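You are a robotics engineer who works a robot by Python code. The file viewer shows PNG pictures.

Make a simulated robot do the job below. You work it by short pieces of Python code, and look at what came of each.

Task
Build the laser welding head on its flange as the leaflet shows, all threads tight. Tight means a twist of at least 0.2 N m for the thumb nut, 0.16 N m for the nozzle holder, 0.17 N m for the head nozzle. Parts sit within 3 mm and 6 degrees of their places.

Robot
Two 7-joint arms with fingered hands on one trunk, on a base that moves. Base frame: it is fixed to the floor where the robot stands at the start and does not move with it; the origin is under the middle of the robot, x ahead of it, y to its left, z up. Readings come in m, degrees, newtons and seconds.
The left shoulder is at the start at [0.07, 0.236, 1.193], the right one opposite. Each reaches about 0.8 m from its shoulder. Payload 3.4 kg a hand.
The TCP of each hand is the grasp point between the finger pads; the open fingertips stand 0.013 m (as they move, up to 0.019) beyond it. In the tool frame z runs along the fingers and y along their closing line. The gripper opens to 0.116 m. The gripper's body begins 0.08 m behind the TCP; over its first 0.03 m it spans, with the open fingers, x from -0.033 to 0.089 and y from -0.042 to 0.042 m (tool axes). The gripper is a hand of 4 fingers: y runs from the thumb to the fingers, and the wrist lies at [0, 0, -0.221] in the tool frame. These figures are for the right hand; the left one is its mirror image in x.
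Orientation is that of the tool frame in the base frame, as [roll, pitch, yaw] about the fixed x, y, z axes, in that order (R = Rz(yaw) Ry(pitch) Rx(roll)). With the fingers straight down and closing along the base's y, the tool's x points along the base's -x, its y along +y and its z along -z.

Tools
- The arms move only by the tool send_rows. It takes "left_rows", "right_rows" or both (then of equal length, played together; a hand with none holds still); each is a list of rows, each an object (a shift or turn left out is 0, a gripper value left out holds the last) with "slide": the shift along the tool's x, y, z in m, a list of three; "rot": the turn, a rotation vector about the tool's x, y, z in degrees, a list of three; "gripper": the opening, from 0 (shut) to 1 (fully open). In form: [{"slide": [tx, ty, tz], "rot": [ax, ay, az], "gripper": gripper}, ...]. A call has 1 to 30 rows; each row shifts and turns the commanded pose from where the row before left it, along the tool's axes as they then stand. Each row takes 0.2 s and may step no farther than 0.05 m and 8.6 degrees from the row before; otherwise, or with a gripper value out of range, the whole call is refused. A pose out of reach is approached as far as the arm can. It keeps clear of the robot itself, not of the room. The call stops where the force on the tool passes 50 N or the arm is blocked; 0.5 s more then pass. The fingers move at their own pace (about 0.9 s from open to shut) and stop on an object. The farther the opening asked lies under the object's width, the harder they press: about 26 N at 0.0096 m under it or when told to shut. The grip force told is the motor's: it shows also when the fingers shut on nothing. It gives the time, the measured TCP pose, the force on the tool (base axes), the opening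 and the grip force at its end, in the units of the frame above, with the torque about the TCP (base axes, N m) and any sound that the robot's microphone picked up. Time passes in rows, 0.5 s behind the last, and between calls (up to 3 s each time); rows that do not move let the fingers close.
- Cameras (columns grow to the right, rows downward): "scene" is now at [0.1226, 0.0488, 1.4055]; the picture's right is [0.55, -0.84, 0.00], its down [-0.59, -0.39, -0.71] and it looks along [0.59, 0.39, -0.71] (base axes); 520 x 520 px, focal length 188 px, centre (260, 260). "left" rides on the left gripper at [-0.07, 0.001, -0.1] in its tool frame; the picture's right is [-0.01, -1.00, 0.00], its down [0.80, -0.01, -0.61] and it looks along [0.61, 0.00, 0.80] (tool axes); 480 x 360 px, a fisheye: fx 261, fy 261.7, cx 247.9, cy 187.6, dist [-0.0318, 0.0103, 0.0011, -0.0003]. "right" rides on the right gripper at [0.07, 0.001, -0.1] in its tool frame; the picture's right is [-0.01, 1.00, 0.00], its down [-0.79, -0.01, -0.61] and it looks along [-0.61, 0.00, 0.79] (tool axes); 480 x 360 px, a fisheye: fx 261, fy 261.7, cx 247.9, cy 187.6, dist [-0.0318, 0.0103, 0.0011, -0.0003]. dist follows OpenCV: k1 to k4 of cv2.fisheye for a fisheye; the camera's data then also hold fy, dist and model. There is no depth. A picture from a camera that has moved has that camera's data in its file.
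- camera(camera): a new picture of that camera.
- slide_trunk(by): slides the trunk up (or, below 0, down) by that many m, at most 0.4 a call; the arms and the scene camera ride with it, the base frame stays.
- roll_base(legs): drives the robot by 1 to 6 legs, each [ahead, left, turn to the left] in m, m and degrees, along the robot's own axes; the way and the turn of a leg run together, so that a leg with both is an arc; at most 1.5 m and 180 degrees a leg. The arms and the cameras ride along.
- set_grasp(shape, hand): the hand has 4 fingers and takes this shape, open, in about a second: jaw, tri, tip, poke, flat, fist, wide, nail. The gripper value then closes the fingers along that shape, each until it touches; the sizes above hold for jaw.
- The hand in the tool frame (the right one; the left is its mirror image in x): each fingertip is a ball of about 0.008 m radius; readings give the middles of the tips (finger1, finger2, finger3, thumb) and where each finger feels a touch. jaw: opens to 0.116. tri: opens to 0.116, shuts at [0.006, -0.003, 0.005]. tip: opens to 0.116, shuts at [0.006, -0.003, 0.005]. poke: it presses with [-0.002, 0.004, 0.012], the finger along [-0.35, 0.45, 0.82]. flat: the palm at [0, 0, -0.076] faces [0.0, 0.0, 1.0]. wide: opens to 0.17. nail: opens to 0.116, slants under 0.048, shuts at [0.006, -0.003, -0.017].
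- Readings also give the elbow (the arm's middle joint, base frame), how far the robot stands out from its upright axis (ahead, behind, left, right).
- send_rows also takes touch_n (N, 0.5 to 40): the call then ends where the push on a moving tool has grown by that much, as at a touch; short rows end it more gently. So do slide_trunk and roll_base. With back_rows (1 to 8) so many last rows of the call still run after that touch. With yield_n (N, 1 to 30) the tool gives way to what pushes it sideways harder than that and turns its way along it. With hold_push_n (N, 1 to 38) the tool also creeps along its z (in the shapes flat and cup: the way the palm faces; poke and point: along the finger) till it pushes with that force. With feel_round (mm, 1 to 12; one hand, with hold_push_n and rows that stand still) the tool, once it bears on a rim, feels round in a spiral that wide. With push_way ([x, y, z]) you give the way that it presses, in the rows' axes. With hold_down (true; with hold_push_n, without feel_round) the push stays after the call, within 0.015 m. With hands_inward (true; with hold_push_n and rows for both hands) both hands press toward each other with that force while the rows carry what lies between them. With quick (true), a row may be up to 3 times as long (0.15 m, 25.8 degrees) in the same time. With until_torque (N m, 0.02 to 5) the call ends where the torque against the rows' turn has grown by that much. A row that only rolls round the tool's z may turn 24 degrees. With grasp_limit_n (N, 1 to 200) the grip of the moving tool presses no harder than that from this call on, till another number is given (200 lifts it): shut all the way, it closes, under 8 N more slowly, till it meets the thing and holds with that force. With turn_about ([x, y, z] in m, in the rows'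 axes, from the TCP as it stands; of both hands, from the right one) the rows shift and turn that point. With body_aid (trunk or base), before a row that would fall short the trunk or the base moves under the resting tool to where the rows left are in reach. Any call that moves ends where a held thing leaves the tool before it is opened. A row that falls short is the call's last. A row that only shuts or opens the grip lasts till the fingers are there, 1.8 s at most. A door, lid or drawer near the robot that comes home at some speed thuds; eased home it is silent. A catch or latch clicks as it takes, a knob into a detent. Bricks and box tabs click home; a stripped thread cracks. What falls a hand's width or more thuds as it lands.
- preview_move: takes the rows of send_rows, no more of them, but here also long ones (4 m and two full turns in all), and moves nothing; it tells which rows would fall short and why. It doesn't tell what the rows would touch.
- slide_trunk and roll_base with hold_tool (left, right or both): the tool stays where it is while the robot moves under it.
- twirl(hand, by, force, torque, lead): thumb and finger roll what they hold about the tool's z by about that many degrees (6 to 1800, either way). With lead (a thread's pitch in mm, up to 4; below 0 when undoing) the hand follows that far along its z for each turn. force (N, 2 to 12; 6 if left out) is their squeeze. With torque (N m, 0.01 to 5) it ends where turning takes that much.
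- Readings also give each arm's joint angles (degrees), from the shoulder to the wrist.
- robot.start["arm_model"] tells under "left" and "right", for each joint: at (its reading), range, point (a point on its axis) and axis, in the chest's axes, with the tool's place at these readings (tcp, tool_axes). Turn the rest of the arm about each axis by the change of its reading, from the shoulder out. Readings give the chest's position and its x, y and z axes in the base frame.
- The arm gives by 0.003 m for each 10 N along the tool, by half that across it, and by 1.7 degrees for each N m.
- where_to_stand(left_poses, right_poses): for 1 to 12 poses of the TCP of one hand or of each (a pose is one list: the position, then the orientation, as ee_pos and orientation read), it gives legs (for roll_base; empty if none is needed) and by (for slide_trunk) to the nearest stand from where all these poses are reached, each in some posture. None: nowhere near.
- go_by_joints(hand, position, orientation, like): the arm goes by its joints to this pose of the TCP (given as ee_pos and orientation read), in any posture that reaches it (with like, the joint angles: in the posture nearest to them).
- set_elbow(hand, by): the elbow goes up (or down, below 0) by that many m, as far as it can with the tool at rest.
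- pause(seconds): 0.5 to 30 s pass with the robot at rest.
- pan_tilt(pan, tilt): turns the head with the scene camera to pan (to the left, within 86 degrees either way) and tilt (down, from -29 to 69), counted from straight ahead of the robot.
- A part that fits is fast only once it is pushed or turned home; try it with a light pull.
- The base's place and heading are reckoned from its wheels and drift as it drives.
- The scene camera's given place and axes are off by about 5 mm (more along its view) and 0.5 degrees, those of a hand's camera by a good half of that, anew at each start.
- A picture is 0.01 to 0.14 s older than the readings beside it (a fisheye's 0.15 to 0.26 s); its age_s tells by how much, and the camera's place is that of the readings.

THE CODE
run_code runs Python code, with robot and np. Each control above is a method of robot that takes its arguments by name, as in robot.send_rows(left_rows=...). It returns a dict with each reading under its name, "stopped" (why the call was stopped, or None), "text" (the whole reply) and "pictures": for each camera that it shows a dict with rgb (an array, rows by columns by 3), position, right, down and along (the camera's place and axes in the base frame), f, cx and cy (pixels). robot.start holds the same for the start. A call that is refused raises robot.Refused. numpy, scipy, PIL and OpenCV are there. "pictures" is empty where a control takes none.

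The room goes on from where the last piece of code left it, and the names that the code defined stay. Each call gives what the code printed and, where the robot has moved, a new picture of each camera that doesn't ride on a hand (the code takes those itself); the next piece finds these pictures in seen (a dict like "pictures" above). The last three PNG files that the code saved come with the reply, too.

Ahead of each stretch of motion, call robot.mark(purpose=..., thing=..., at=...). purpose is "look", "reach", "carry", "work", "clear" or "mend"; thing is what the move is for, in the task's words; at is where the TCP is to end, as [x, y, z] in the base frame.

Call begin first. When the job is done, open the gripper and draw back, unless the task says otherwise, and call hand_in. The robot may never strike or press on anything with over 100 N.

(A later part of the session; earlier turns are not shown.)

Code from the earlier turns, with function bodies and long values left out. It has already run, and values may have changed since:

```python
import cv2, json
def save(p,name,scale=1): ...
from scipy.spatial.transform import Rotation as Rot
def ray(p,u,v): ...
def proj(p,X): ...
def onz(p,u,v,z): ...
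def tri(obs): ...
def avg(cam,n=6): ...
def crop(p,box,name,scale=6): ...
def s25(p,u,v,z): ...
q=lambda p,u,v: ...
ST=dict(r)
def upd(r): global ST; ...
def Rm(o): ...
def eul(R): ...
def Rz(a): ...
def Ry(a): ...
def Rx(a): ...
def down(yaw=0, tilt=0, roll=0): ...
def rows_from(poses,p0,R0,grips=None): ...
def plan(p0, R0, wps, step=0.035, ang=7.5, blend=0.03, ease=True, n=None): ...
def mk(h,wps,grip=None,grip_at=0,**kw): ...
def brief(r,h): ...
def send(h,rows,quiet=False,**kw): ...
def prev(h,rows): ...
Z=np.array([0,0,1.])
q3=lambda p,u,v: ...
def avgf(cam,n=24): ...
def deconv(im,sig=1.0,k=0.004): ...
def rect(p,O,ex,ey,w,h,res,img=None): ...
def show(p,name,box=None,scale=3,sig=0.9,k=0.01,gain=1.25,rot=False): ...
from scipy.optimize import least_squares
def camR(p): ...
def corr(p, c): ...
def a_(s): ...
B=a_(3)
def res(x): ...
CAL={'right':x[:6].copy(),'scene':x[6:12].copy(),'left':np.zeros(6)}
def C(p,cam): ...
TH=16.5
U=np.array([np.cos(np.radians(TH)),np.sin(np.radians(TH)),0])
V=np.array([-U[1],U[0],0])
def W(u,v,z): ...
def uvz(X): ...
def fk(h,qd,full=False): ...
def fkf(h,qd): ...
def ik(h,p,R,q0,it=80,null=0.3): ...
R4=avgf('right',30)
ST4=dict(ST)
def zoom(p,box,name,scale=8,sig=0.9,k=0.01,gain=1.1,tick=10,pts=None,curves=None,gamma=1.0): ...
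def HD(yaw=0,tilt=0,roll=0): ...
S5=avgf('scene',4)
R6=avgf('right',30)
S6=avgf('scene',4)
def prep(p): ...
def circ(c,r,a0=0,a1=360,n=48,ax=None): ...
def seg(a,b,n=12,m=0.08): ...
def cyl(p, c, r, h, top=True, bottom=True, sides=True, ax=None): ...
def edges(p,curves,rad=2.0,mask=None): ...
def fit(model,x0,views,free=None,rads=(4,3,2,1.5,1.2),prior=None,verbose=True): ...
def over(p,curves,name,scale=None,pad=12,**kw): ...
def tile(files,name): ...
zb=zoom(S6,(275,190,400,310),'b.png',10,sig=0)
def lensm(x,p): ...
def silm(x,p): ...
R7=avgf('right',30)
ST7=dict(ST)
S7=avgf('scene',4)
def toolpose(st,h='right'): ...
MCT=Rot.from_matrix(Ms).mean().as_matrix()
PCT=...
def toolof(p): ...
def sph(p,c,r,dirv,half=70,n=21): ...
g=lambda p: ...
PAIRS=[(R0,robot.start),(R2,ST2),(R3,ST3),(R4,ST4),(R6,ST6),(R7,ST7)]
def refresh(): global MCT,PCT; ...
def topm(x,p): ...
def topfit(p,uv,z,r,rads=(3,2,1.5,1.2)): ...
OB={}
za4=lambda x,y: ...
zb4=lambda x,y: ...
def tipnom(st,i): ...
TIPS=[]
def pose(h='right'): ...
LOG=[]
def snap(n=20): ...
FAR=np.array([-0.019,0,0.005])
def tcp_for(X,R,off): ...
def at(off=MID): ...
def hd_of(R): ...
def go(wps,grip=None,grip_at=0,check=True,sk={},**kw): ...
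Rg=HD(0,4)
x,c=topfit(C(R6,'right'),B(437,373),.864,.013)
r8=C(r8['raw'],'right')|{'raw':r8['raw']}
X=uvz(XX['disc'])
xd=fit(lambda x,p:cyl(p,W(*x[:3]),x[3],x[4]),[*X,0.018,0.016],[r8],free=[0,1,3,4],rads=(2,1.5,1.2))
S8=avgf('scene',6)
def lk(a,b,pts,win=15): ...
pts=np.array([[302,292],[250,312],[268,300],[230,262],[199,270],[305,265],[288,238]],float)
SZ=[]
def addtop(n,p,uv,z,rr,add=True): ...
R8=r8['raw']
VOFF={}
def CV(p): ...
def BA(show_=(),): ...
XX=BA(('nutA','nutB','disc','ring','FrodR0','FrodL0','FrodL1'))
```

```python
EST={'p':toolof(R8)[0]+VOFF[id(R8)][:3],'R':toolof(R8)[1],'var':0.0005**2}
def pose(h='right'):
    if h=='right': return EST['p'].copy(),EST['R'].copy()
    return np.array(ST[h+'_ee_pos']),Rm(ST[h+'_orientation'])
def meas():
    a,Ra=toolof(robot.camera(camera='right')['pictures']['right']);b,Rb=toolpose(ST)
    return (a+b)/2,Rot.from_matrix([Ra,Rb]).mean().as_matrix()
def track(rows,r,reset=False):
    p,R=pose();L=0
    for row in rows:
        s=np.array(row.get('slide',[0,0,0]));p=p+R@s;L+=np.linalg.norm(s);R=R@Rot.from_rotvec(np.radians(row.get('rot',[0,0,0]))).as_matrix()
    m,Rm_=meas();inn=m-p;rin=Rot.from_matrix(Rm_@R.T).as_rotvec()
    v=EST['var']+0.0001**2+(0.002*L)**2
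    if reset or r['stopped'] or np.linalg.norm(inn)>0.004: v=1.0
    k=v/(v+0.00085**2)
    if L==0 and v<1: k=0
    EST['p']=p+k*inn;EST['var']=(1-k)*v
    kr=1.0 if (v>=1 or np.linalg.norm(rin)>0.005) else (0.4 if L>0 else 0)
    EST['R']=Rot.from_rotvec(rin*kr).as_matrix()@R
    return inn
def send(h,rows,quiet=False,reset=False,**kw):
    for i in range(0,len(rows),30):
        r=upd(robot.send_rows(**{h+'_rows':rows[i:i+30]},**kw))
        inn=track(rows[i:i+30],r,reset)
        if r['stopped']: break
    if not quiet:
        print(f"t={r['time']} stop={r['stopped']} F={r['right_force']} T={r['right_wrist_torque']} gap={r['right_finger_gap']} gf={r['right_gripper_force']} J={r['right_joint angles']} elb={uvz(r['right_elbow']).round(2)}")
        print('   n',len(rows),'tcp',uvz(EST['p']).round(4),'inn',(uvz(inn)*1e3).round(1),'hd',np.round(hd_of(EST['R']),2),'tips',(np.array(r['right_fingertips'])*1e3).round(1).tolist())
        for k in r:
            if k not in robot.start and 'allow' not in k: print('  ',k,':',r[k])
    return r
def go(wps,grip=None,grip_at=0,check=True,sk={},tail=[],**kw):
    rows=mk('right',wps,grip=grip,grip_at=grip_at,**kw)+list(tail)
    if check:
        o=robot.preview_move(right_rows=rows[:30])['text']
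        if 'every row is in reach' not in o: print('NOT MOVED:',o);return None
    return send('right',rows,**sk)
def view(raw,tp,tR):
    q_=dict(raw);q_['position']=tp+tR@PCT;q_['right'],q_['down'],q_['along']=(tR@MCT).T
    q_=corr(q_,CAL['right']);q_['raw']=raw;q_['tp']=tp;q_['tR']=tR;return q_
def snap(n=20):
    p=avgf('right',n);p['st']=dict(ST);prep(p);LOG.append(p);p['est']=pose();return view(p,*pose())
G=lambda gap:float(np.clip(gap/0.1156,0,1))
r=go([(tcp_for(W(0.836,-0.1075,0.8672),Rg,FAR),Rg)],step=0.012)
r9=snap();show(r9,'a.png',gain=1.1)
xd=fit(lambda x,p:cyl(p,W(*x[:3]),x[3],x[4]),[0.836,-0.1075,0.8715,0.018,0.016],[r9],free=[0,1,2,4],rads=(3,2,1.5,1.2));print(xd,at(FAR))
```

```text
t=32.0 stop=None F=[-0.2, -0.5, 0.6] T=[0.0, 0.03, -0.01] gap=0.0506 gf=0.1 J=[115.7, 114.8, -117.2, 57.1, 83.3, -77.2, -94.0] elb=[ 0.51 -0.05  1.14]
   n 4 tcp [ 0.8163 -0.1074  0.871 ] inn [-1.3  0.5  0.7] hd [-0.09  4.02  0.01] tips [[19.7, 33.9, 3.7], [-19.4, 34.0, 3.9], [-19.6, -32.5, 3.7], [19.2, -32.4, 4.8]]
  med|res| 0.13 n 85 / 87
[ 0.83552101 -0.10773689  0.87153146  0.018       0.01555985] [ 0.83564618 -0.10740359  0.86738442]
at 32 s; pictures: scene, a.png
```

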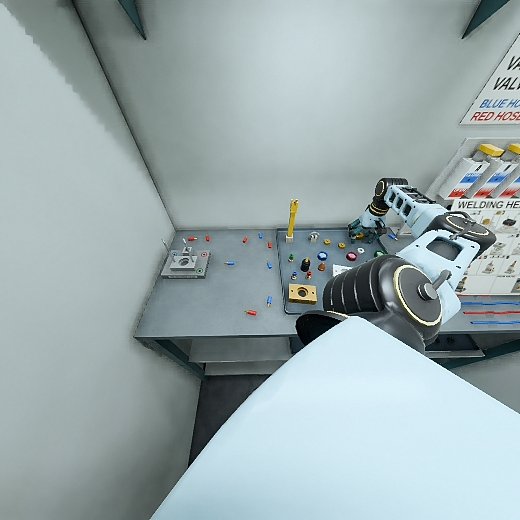

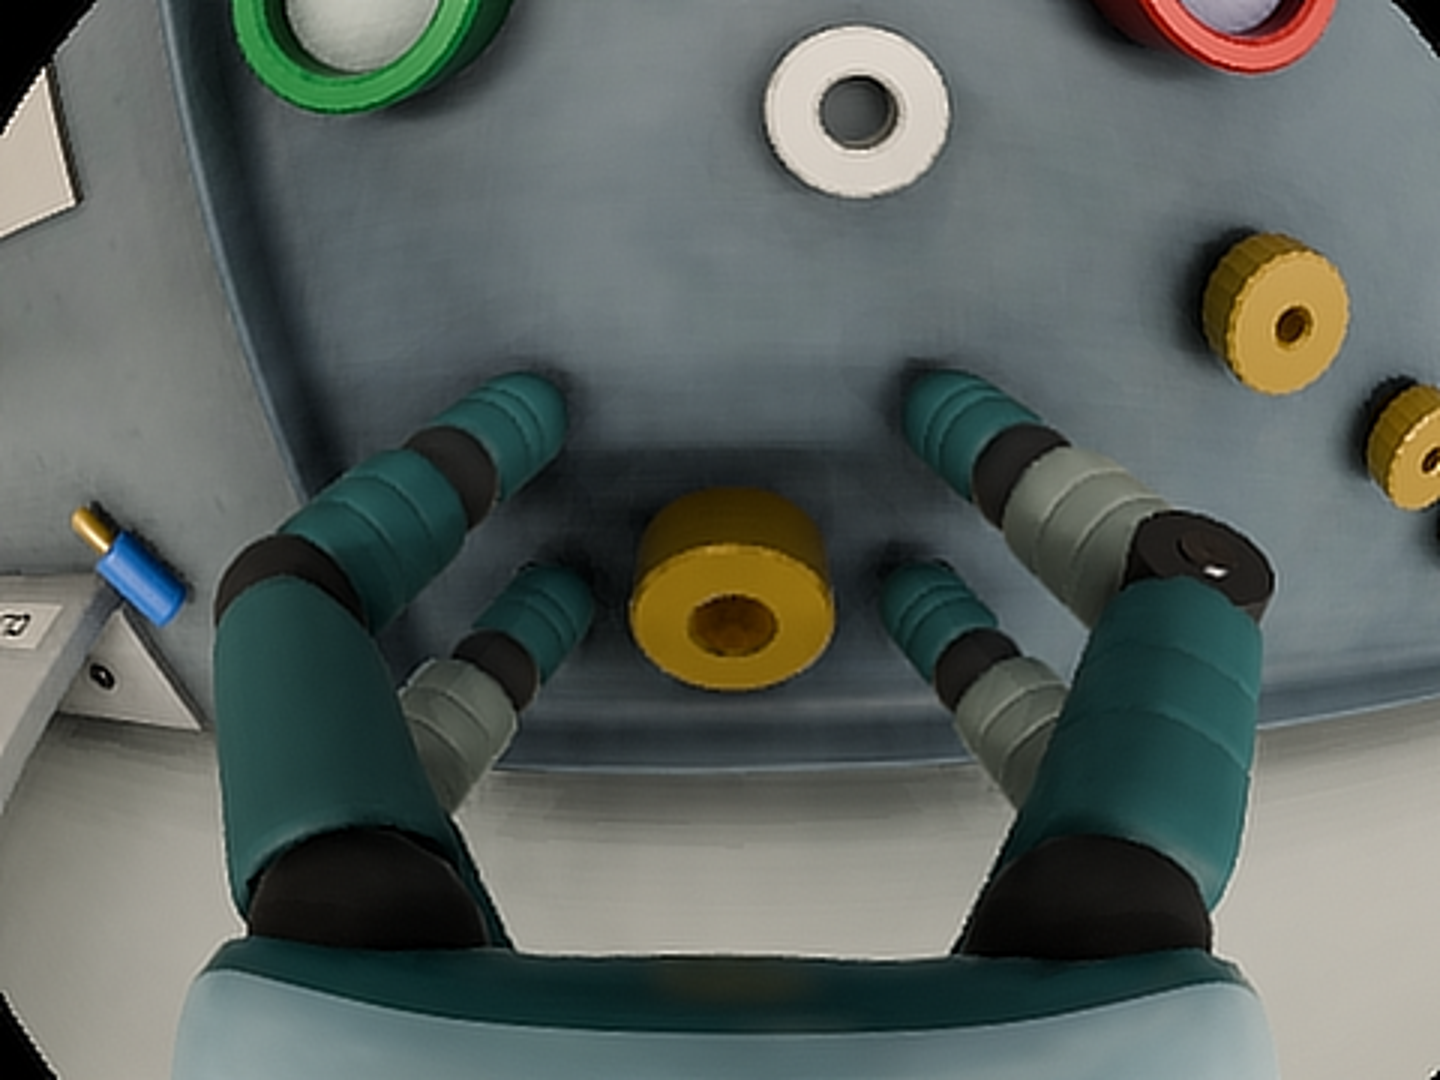

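```python
r=send('right',[{'gripper':G(0.026)}],grasp_limit_n=15)
r10=snap();show(r10,'a.png',gain=1.1)
xd=fit(lambda x,p:cyl(p,W(*x[:3]),x[3],x[4],sides=False),xd,[r10],free=[0,1,2],rads=(3,2,1.5,1.2));print(xd,at(FAR))
print(r['text'])
```

```text
t=33.5 stop=None F=[-0.4, 0.9, 2.6] T=[0.02, -0.05, -0.01] gap=0.026 gf=0.1 J=[115.7, 114.8, -117.1, 57.2, 83.3, -77.3, -94.0] elb=[ 0.51 -0.05  1.14]
   n 1 tcp [ 0.8163 -0.1074  0.871 ] inn [-0.5  1.   0.9] hd [-0.09  4.02  0.01] tips [[19.8, 20.2, 5.3], [-18.5, 24.0, 6.1], [-18.9, -23.9, 6.1], [19.2, -21.3, 4.4]]
   left_mean force : [0.02, -0.15, 0.26]
   right_mean force : [-0.26, -0.06, 0.27]
   right_touch : [None, [-0.0191, 0.0165, 0.0064], [-0.0178, -0.0179, 0.0043], None]
  med|res| 0.1 n 64 / 71
[ 0.83560148 -0.10739626  0.87125953  0.018       0.01555985] [ 0.83564618 -0.10740359  0.86738442]
time: 33.5
left_ee_pos: [-0.1341, 0.5432, 0.4304]
left_orientation: [179.9, 20.0, -113.1]
left_force: [0.3, 0.4, -0.3]
left_mean force: [0.02, -0.15, 0.26]
left_wrist_torque: [-0.01, 0.03, 0.03]
left_finger_gap: 0.0162
left_gripper_force: 0.0
left_shape: jaw
left_fingertips: [[-0.0189, 0.0169, 0.005], [0.0193, 0.0162, 0.0055], [0.0203, -0.0168, 0.0049], [-0.0192, -0.0169, 0.0045]]
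left_joint angles: [-21.5, 4.5, -3.3, 43.8, -150.6, 2.4, -113.8]
left_elbow: [-0.1893, 0.3911, 0.9298]
right_ee_pos: [0.813, 0.1306, 0.8717]
right_orientation: [180.0, 4.1, -163.7]
right_force: [-0.4, 0.9, 2.6]
right_mean force: [-0.26, -0.06, 0.27]
right_wrist_torque: [0.02, -0.05, -0.01]
right_finger_gap: 0.026
right_gripper_force: 0.1
right_shape: tip
right_fingertips: [[0.0198, 0.0202, 0.0053], [-0.0185, 0.024, 0.0061], [-0.0189, -0.0239, 0.0061], [0.0192, -0.0213, 0.0044]]
right_touch: [-, [-0.0191, 0.0165, 0.0064], [-0.0178, -0.0179, 0.0043], -]
right_joint angles: [115.7, 114.8, -117.1, 57.2, 83.3, -77.3, -94.0]
right_elbow: [0.4996, 0.0917, 1.1408]
right joints allow a turn about the tool's z of: [270.0, -70.0]
trunk travel left (down, up): [-0.7, 0.24]
robot x, y, heading: [0.0421, 0.2892, 66.8]
stands out: [0.263, 0.263, 0.318, 0.827]
chest position: [0.0462, 0.2916, 1.1928]
chest axes: [[0.3936, 0.9193, 0.0001], [-0.9193, 0.3936, 0.0014], [0.0012, -0.0006, 1.0]]
head pan, tilt: [-50.0, 50.0]
at 34 s; pictures: scene, a.png
```

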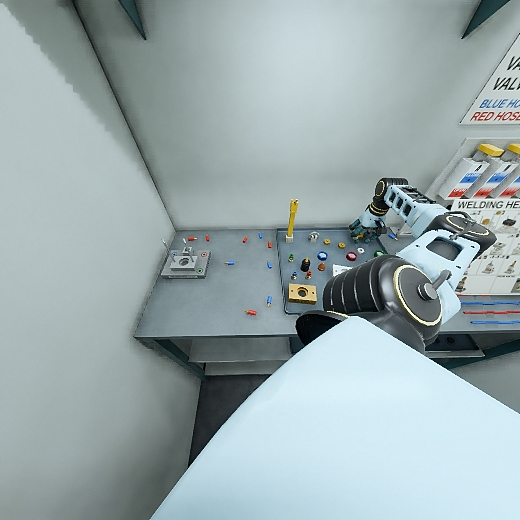

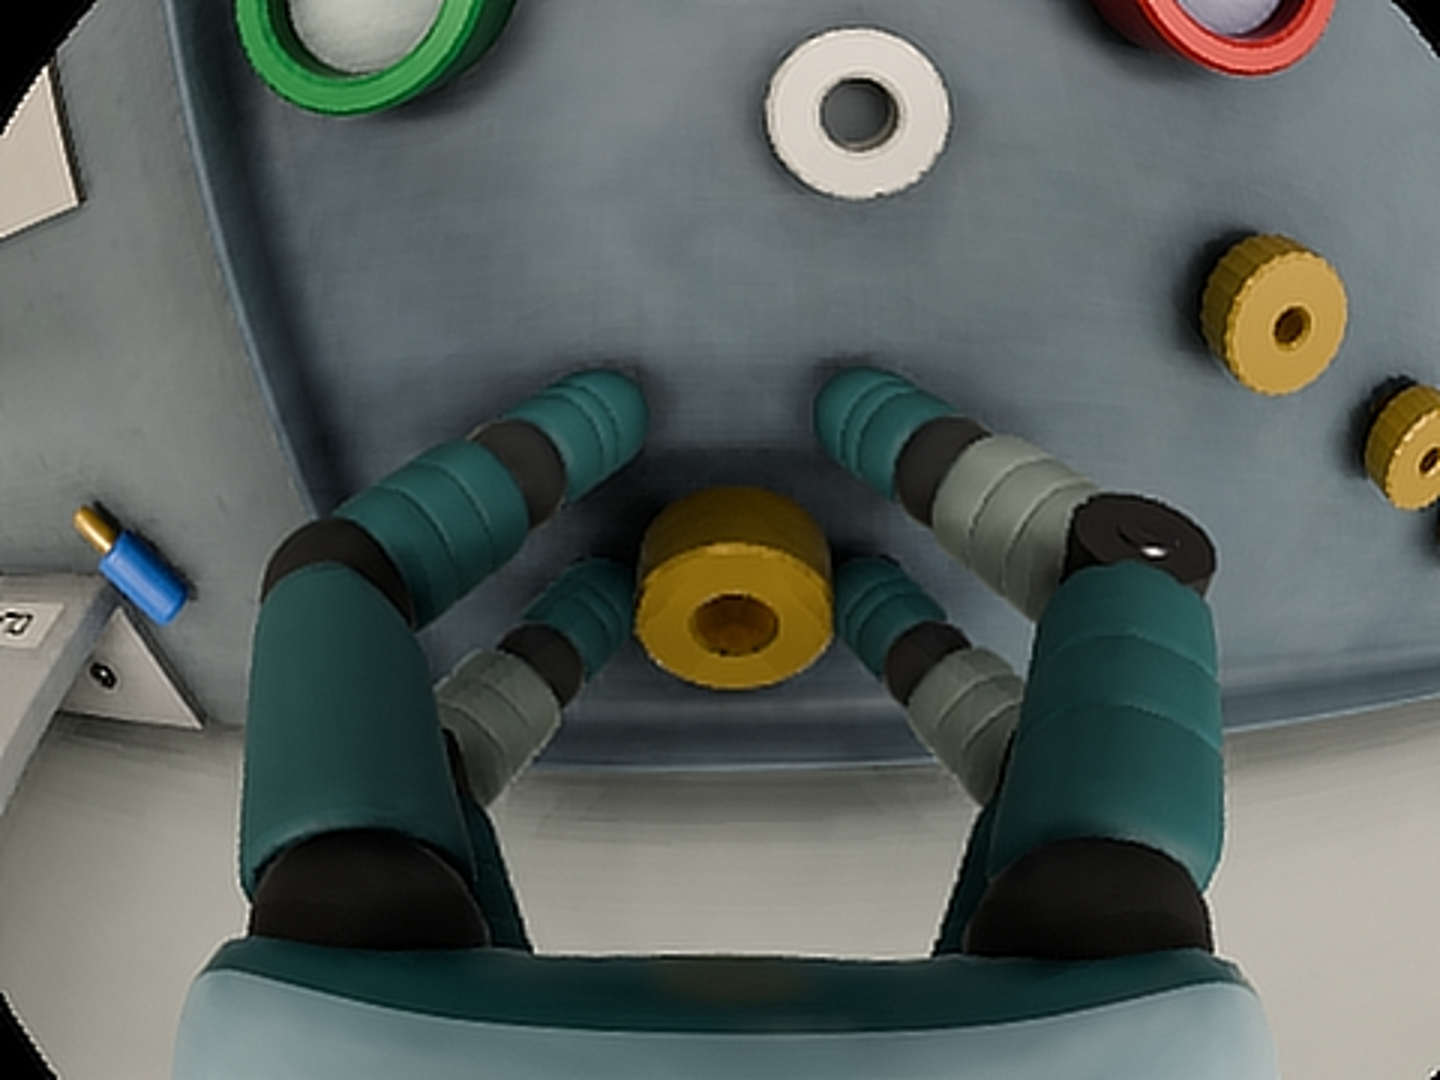

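```python
tp,tR=pose();DISC_T=tR.T@(W(*xd[:3])-tp);print(DISC_T)
f_=lambda u,v,z:tcp_for(W(u,v,z),Rg,FAR)
robot.mark(purpose='carry',thing='brass disc',at=f_(0.657,0.574,0.906).round(3).tolist())
r=go([(f_(0.832,-0.107,0.905),Rg),(f_(0.76,-0.04,0.965),Rg),(f_(0.71,0.12,0.975),Rg),(f_(0.69,0.30,0.97),Rg),(f_(0.635,0.46,0.955),Rg),(f_(0.630,0.574,0.945),Rg)],step=0.032,blend=0.04)
if r: 
    r11=snap();show(r11,'a.png',gain=1.1);print(r['right_touch'])
```

```text
[-1.92272759e-02  7.93754223e-06  1.13130821e-03]
t=40.5 stop=None F=[-0.1, -1.0, -1.3] T=[-0.02, -0.02, -0.03] gap=0.0262 gf=0.1 J=[98.9, 33.6, -106.9, 82.3, 94.9, -79.8, 8.1] elb=[0.61 0.27 1.22]
   n 27 tcp [0.6128 0.5739 0.9492] inn [ 2.6 -0.1  0.7] hd [-0.09  4.04  0.02] tips [[19.1, 21.3, 4.7], [-18.4, 21.8, 5.1], [-19.4, -22.1, 4.9], [19.2, -21.3, 4.4]]
   right_touch : [None, [-0.0186, 0.0172, 0.005], [-0.0182, -0.0165, 0.0046], None]
[None, [-0.0186, 0.0172, 0.005], [-0.0182, -0.0165, 0.0046], None]
at 40 s; pictures: scene, a.png
```

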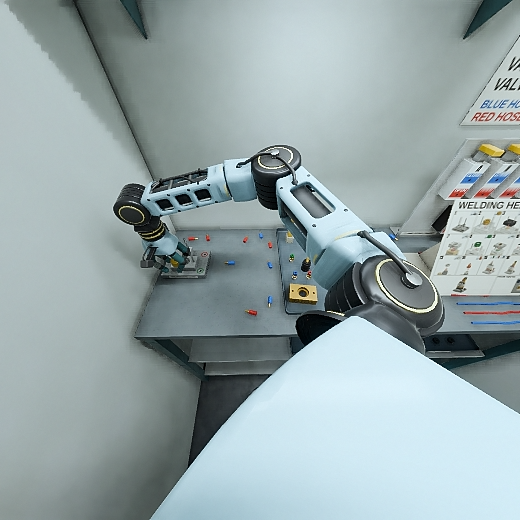

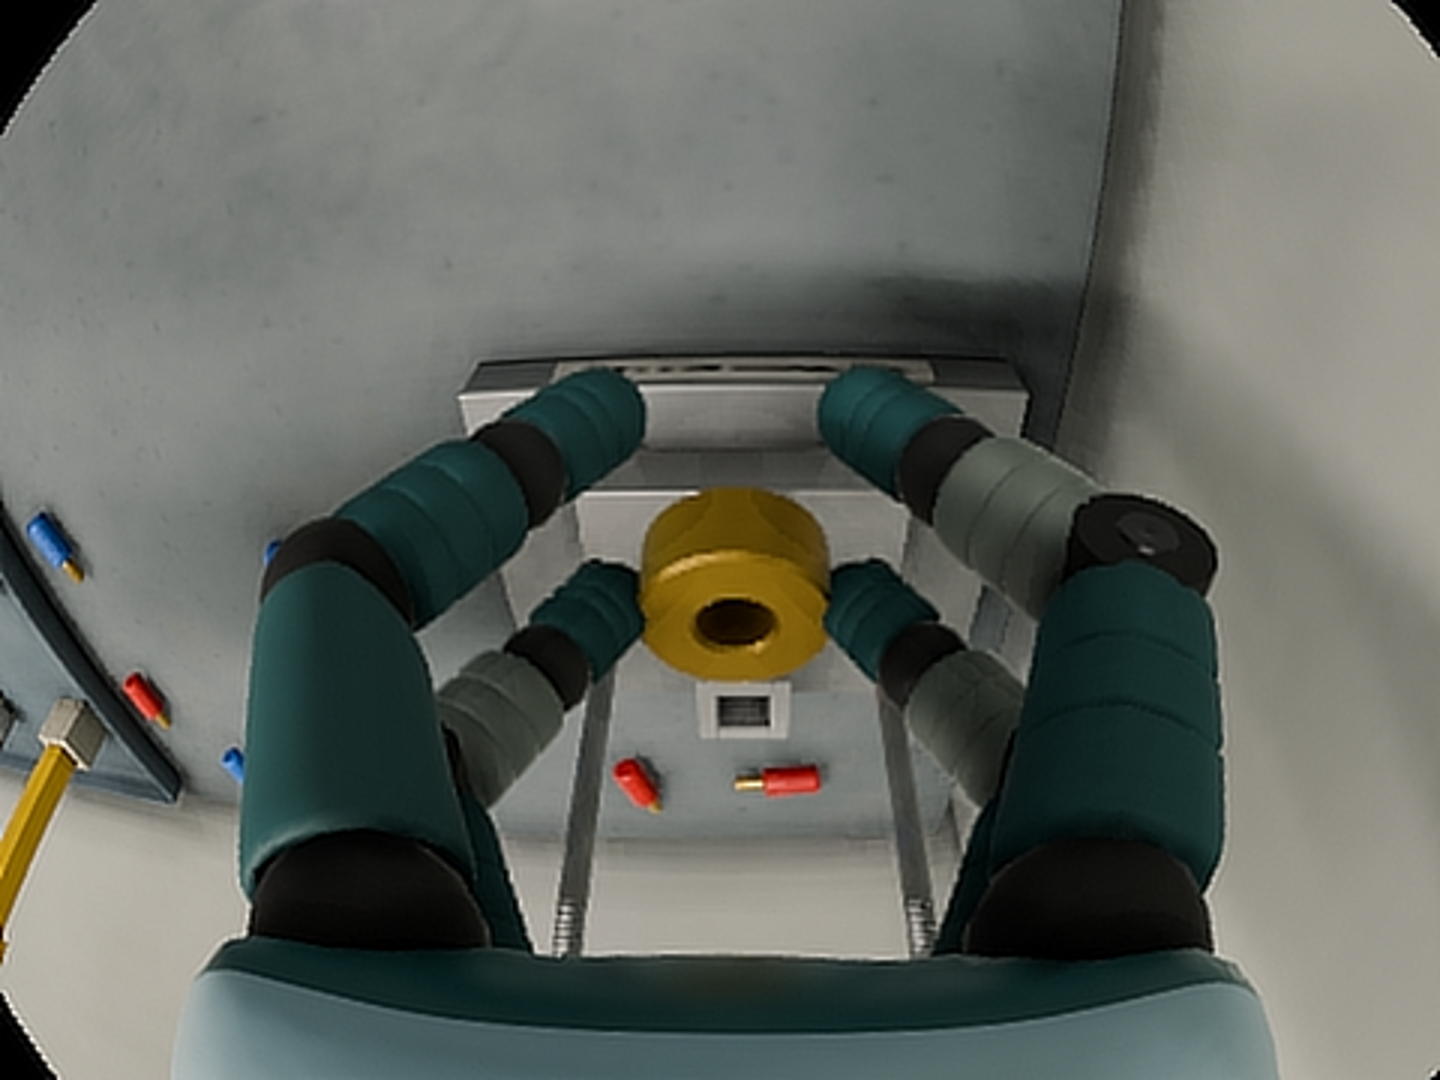

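```python
def axs(a,b): return Rot.from_rotvec(V*a+U*b).as_matrix()@np.array([U,V,Z]).T
def dm(x,p):
    A_=axs(x[3],x[4]);c=W(*x[:3]);return cyl(p,c,x[5],x[6],ax=A_,sides=False)+[circ(c,x[7],ax=A_)]
x10=fit(dm,[*xd[:3],0,0,0.018,0.0156,0.0075],[r10],free=[0,1,2,3,4,7],rads=(2,1.5,1.2));print(x10)
tp,tR=pose();X=uvz(tp+tR@DISC_T)
x11=fit(dm,[X[0]+0.002,X[1],X[2]-0.003,0.2,0,0.018,0.0156,x10[7]],[r11],free=[0,1,2,3,4],rads=(3,2,1.5,1.2));print(x11,at(FAR),X)
over(r11,dm(x11,r11),'t1.png');over(r10,dm(x10,r10),'t2.png');tile(['t1.png','t2.png'],'a.png')
za=zoom(r11,(145,110,355,330),'b.png',6)
```

```text
med|res| 0.1 n 93 / 119
[ 0.83580998 -0.10736532  0.87102474 -0.0051191  -0.00416147  0.018
  0.0156      0.00688652]
  med|res| 0.16 n 105 / 119
[0.63340103 0.57393722 0.94807315 0.08424537 0.00567101 0.018
 0.0156     0.00688652] [0.63206254 0.57386264 0.94553006] [0.63201686 0.57386922 0.94940515]
at 40 s; pictures: t2.png, a.png, b.png
```

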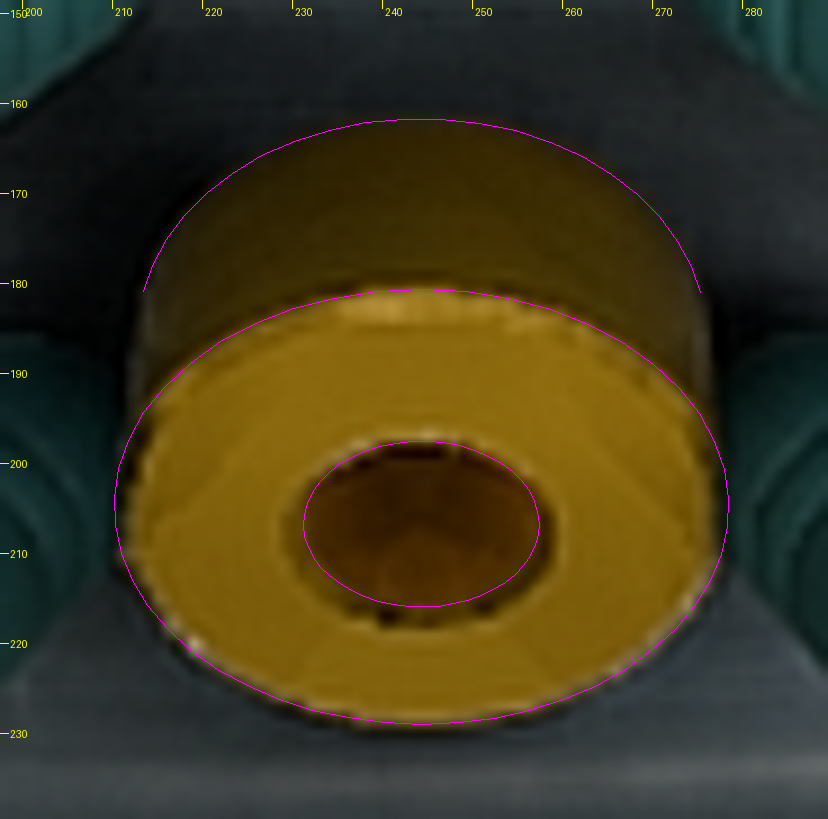

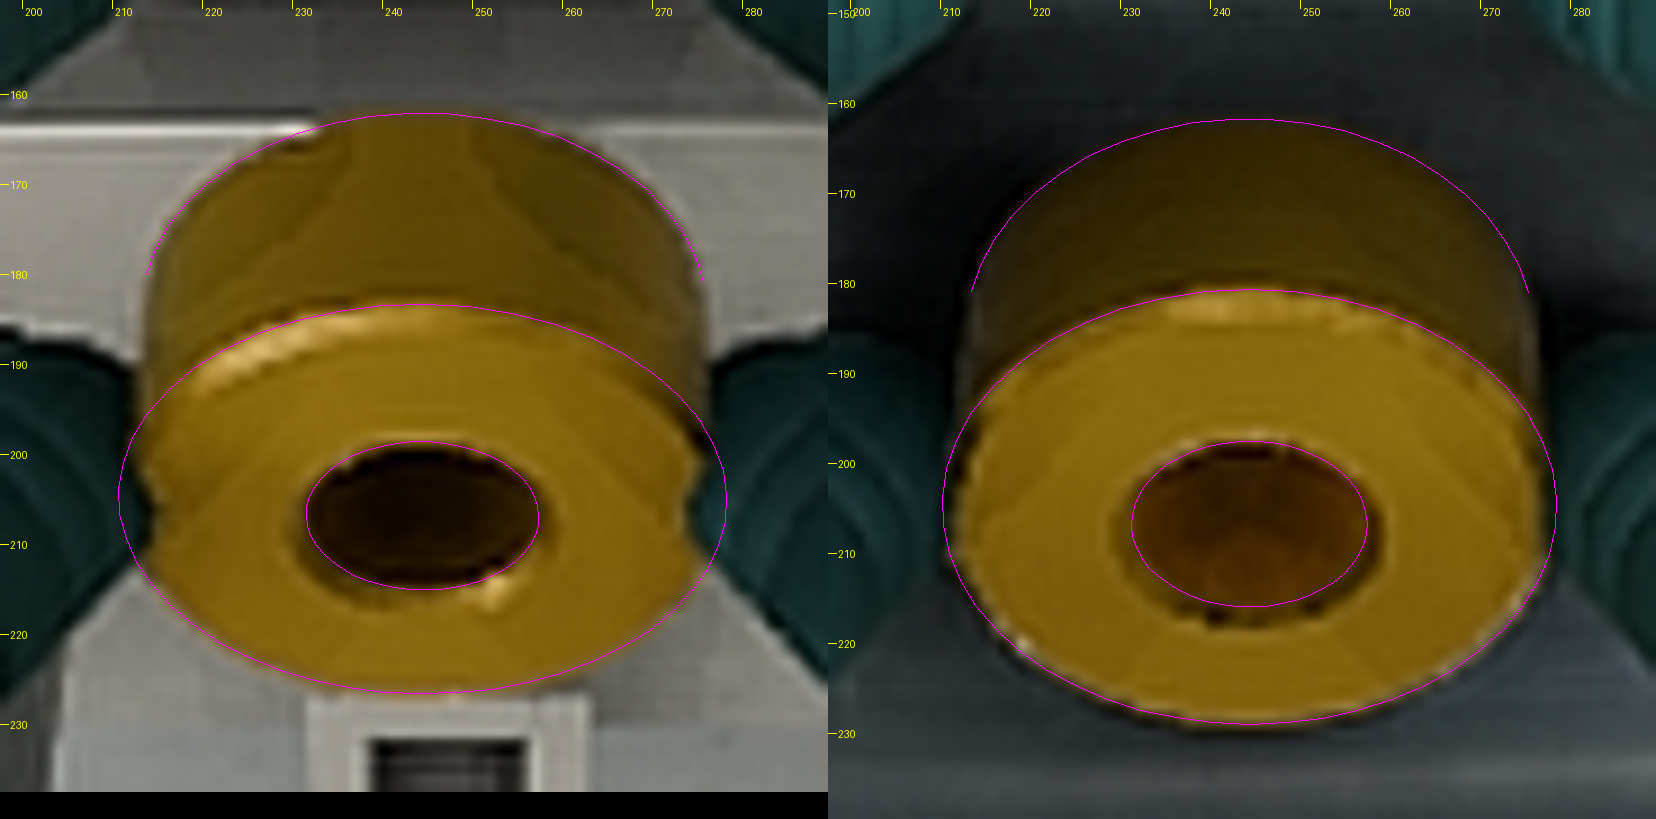

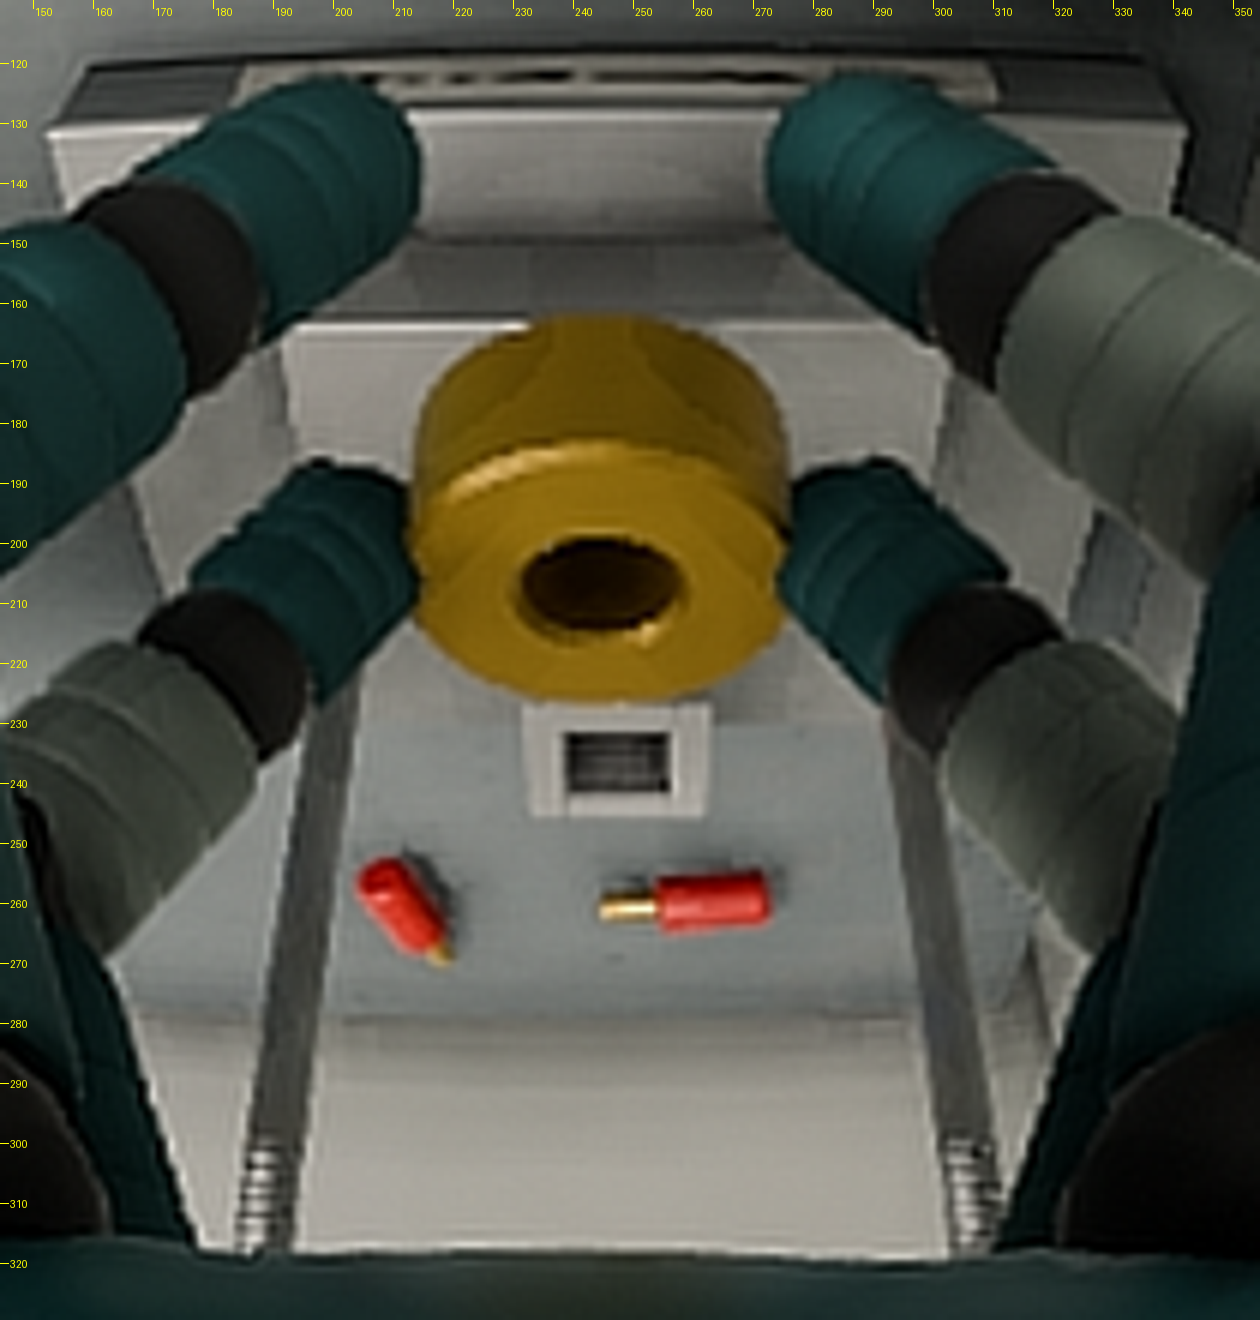

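```python
def handmask(p,tips=None,extra=[]):
    raw=p.get('raw',p);tips=np.array(raw['st']['right_fingertips'] if tips is None else tips)
    tp,tR=(p['tp'],p['tR']) if 'tp' in p else toolof(raw)
    m=np.zeros((360,480),np.uint8);m[312:]=1
    def ball(c,r):
        X=tp+tR@c;uv=proj(p,X);cv2.circle(m,(int(round(uv[0])),int(round(uv[1]))),int(261*r/np.linalg.norm(X-p['position'])*1.08+2.5),1,-1)
    for t in tips:
        s=np.sign(t[1]);x=0.019*np.sign(t[0]);yk=np.interp(abs(t[1]),[0.008,0.021,0.033,0.039,0.066],[0.040,0.0486,0.056,0.058,0.059])
        k=np.array([x,s*yk,-0.033]);b=np.array([x,s*0.03,-0.072]);t=np.array([x,t[1],t[2]])
        for f in np.linspace(0,1,14): ball(t*(1-f)+k*f,0.0085+0.005*f);ball(k*(1-f)+b*f,0.013)
    for pts in extra: cv2.fillConvexPoly(m,cv2.convexHull(proj(p,pts).round().astype(np.int32)),1)
    if extra: m=cv2.dilate(m,np.ones((3,3),np.uint8))
    yy,xx=np.mgrid[:360,:480];m[np.hypot(xx-248,yy-188)>262]=1
    return m>0
def cylpts(c,r,h,ax=None):
    a=Z if ax is None else ax[:,2];return np.vstack([circ(c,r,ax=ax),circ(c-a*h,r,ax=ax)])
FD=dict(pf=-0.046,pb=0.074,pw=0.075,pz=-0.017,bu=0.026,bv=0.042,rod=0.033,rr=0.003,su=0.0505,so=0.014,si=0.0078,sz=0.007,pr=0.0185,gu=-0.027,gv=-0.056,ru=0.0505,rv=-0.056,ring=0.0125)
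FK=list(FD)
def Fr(x):
    A_=Rz(TH+x[3]);o=W(*x[:3]);return lambda a,b,c:o+A_@np.array([a,b,c])
def rodsil(p,c,r,z0,z1,n=14):
    d=p['position']-c;d[2]=0;D=np.linalg.norm(d);d/=D;e=np.cross(Z,d);k=r/D
    return [seg(c+r*(d*k+s*e*np.sqrt(1-k*k))+Z*z0,c+r*(d*k+s*e*np.sqrt(1-k*k))+Z*z1,n,0) for s in (-1,1)]
def sq(F,a0,a1,b0,b1,z,n=12,which='fblr'):
    d={'f':seg(F(a0,b0,z),F(a0,b1,z),n),'b':seg(F(a1,b0,z),F(a1,b1,z),n),'r':seg(F(a0,b0,z),F(a1,b0,z),n),'l':seg(F(a0,b1,z),F(a1,b1,z),n)};return [d[k] for k in which]
def flm(x,p,d,parts):
    F=Fr(x);o=[]
    if 'plate' in parts:o+=sq(F,d['pf'],d['pb'],-d['pw'],d['pw'],d['pz'],24)
    if 'boss' in parts:o+=sq(F,-d['bu'],d['bu'],-d['bv'],d['bv'],0,18)
    if 'sock' in parts:o+=sq(F,d['su']-d['so'],d['su']+d['so'],-d['so'],d['so'],d['sz'],6)+sq(F,d['su']-d['si'],d['su']+d['si'],-d['si'],d['si'],d['sz'],5)
    if 'pocket' in parts:o+=[circ(F(0,0,0),d['pr'],n=32)]
    if 'rods' in parts:
        for s in (-1,1):o+=rodsil(p,F(0,s*d['rod'],0),d['rr'],parts.get('z0',0.005) if isinstance(parts,dict) else 0.005,0.088)
    if 'ports' in parts:
        for a,b in ((d['gu'],d['gv']),(d['ru'],d['rv']),(d['ru'],-d['rv'])):o+=[circ(F(a,b,d['pz']),d['ring'],n=24)]
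    return o
r4=CV(R4);r4['raw']['st']=ST4;r4['mask']=handmask(r4);r4['parts']=['plate','boss','sock','pocket','rods','ports']
r11['mask']=handmask(r11,extra=[cylpts(W(*x11[:3]),0.018,0.016,axs(*x11[3:5]))]);r11['parts']=['plate','boss','sock','rods']
xf=np.array([0.6722,0.574,0.8935,0.0])
def fm2(x,p):
    d=dict(zip(FK,x[8:]));return flm(x[:4] if p is r4 else np.r_[x[4:7],x[3]+x[7]],p,d,p['parts'])
x0=np.r_[xf,xf[:3],0,[FD[k] for k in FK]]
x=fit(fm2,x0,[r4,r11],free=[0,1,3,4,5,6,7],rads=(4,3,2))
x=fit(fm2,x,[r4,r11],rads=(2,1.5,1.2),prior=lambda y:np.r_[(y[8:]-x0[8:])/0.002*0.3,(y[2]-0.8935)/0.001*0.3,y[7]/0.1*0.3,(y[4:7]-y[:3])/0.0012*0.3])
print(x[:8].round(4),dict(zip(FK,(x[8:]*1e3).round(2).tolist())))
over(r4,fm2(x,r4),'a.png');over(r11,fm2(x,r11),'b.png')
```

```text
med|res| 0.35 n 445 / 640
  med|res| 0.1 n 433 / 640
[ 0.6721  0.5743  0.893  -0.5335  0.6725  0.5754  0.8918  0.0065] {'pf': -45.12, 'pb': 74.32, 'pw': 74.69, 'pz': -19.88, 'bu': 27.01, 'bv': 41.92, 'rod': 32.97, 'rr': 2.72, 'su': 51.63, 'so': 14.05, 'si': 7.95, 'sz': 5.97, 'pr': 17.71, 'gu': -25.84, 'gv': -56.16, 'ru': 51.74, 'rv': -56.5, 'ring': 11.89}
at 40 s; pictures: a.png, b.png
```

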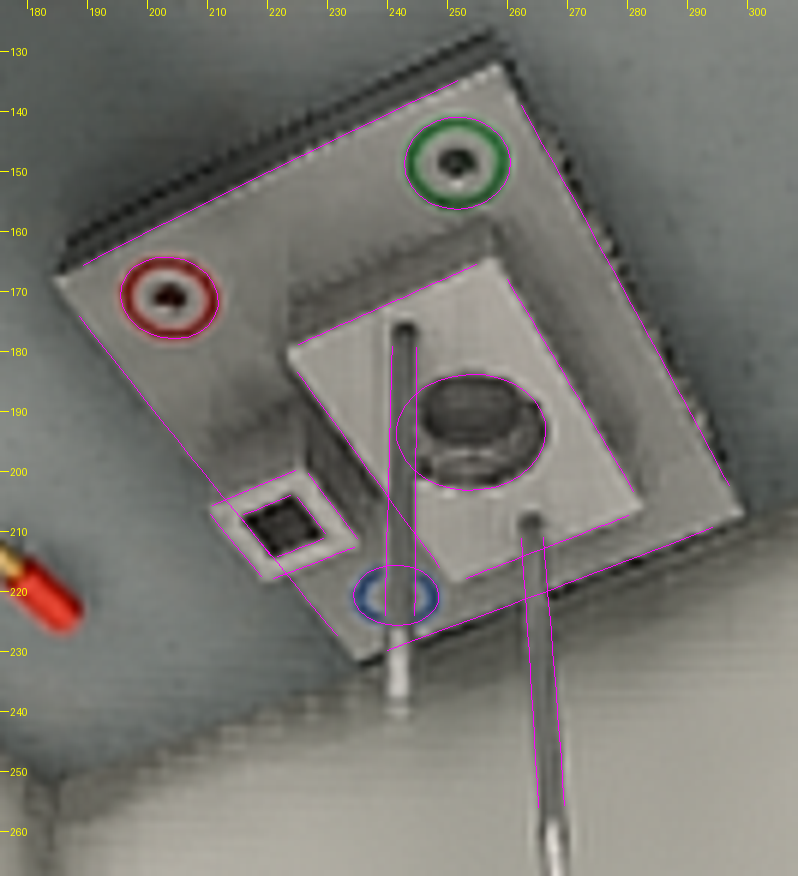

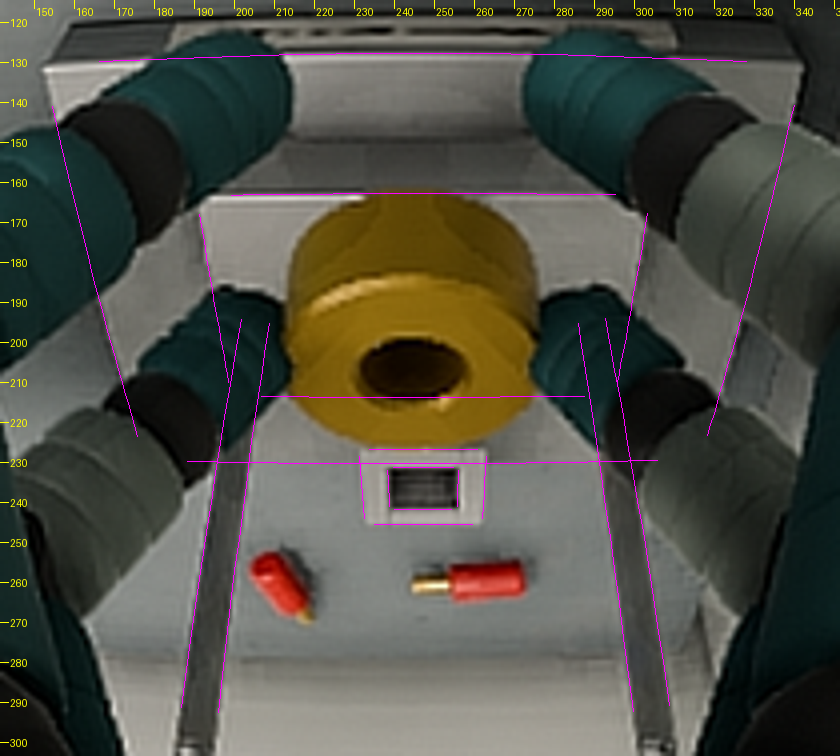

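```python
FD.update(pf=-0.045,pb=0.075,pw=0.075,pz=-0.020,bu=0.027,bv=0.042,rod=0.033,rr=0.0028,su=0.052,so=0.014,si=0.008,sz=0.006,pr=0.018,gu=-0.026,gv=-0.0563,ru=0.052,rv=-0.0563,ring=0.012)
XF=np.array([0.6725,0.5754,0.8918,-0.53])
tp,tR=pose();A_=axs(*x11[3:5]);BOT_T=tR.T@(W(*x11[:3])-0.0158*A_[:,2]-tp)
Rp=HD(-0.5,4.04+np.degrees(x11[3]))
F=Fr(XF);tgt=F(-0.0132,0,0)
r=go([(tcp_for(tgt+Z*0.02-U*0.008,Rp,BOT_T),Rp),(tcp_for(tgt+Z*0.003,Rp,BOT_T),Rp)],step=0.012,blend=0.008)
r12=snap();show(r12,'a.png',gain=1.1)
def locF(p,parts,x0=None,free=[0,1,2],extra=[],rads=(3,2,1.5,1.2)):
    p['mask']=handmask(p,extra=extra);x=fit(lambda x,q:flm(x,q,FD,parts),XF if x0 is None else x0,[p],free=free,rads=rads);return x
tp,tR=pose();X=uvz(tp+tR@BOT_T)
x12=fit(dm,[X[0],X[1],X[2]+0.0158,0,0,0.018,0.0156,x10[7]],[r12],free=[0,1,2,3,4],rads=(2,1.5,1.2));print('disc',x12[:5].round(4),at(FAR))
xf=locF(r12,['plate','boss','sock','rods'],extra=[cylpts(W(*x12[:3]),0.018,0.016)]);print('flange',xf.round(4))
over(r12,flm(xf,r12,FD,['plate','boss','sock','rods','pocket'])+dm(x12,r12),'b.png')
```

```text
t=42.3 stop=None F=[-0.1, -0.4, -1.3] T=[0.01, 0.04, 0.02] gap=0.0262 gf=0.0 J=[96.0, 31.6, -111.0, 78.5, 89.9, -74.7, 7.7] elb=[0.6  0.28 1.21]
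   n 6 tcp [0.6392 0.5762 0.9094] inn [ 1.4  1.5 -1.3] hd [-0.3   8.63 -0.13] tips [[19.1, 21.3, 4.7], [-18.4, 21.8, 5.1], [-19.4, -22.1, 4.9], [19.2, -21.3, 4.4]]
   right_touch : [None, [-0.018, 0.0173, 0.0043], [-0.018, -0.017, 0.0055], None]
  med|res| 0.18 n 94 / 119
disc [0.659  0.5761 0.9108 0.0144 0.0098] [0.65877752 0.57608917 0.90730614]
  med|res| 0.15 n 87 / 268
flange [ 0.6733  0.5761  0.8914 -0.53  ]
at 42 s; pictures: scene, a.png, b.png
```

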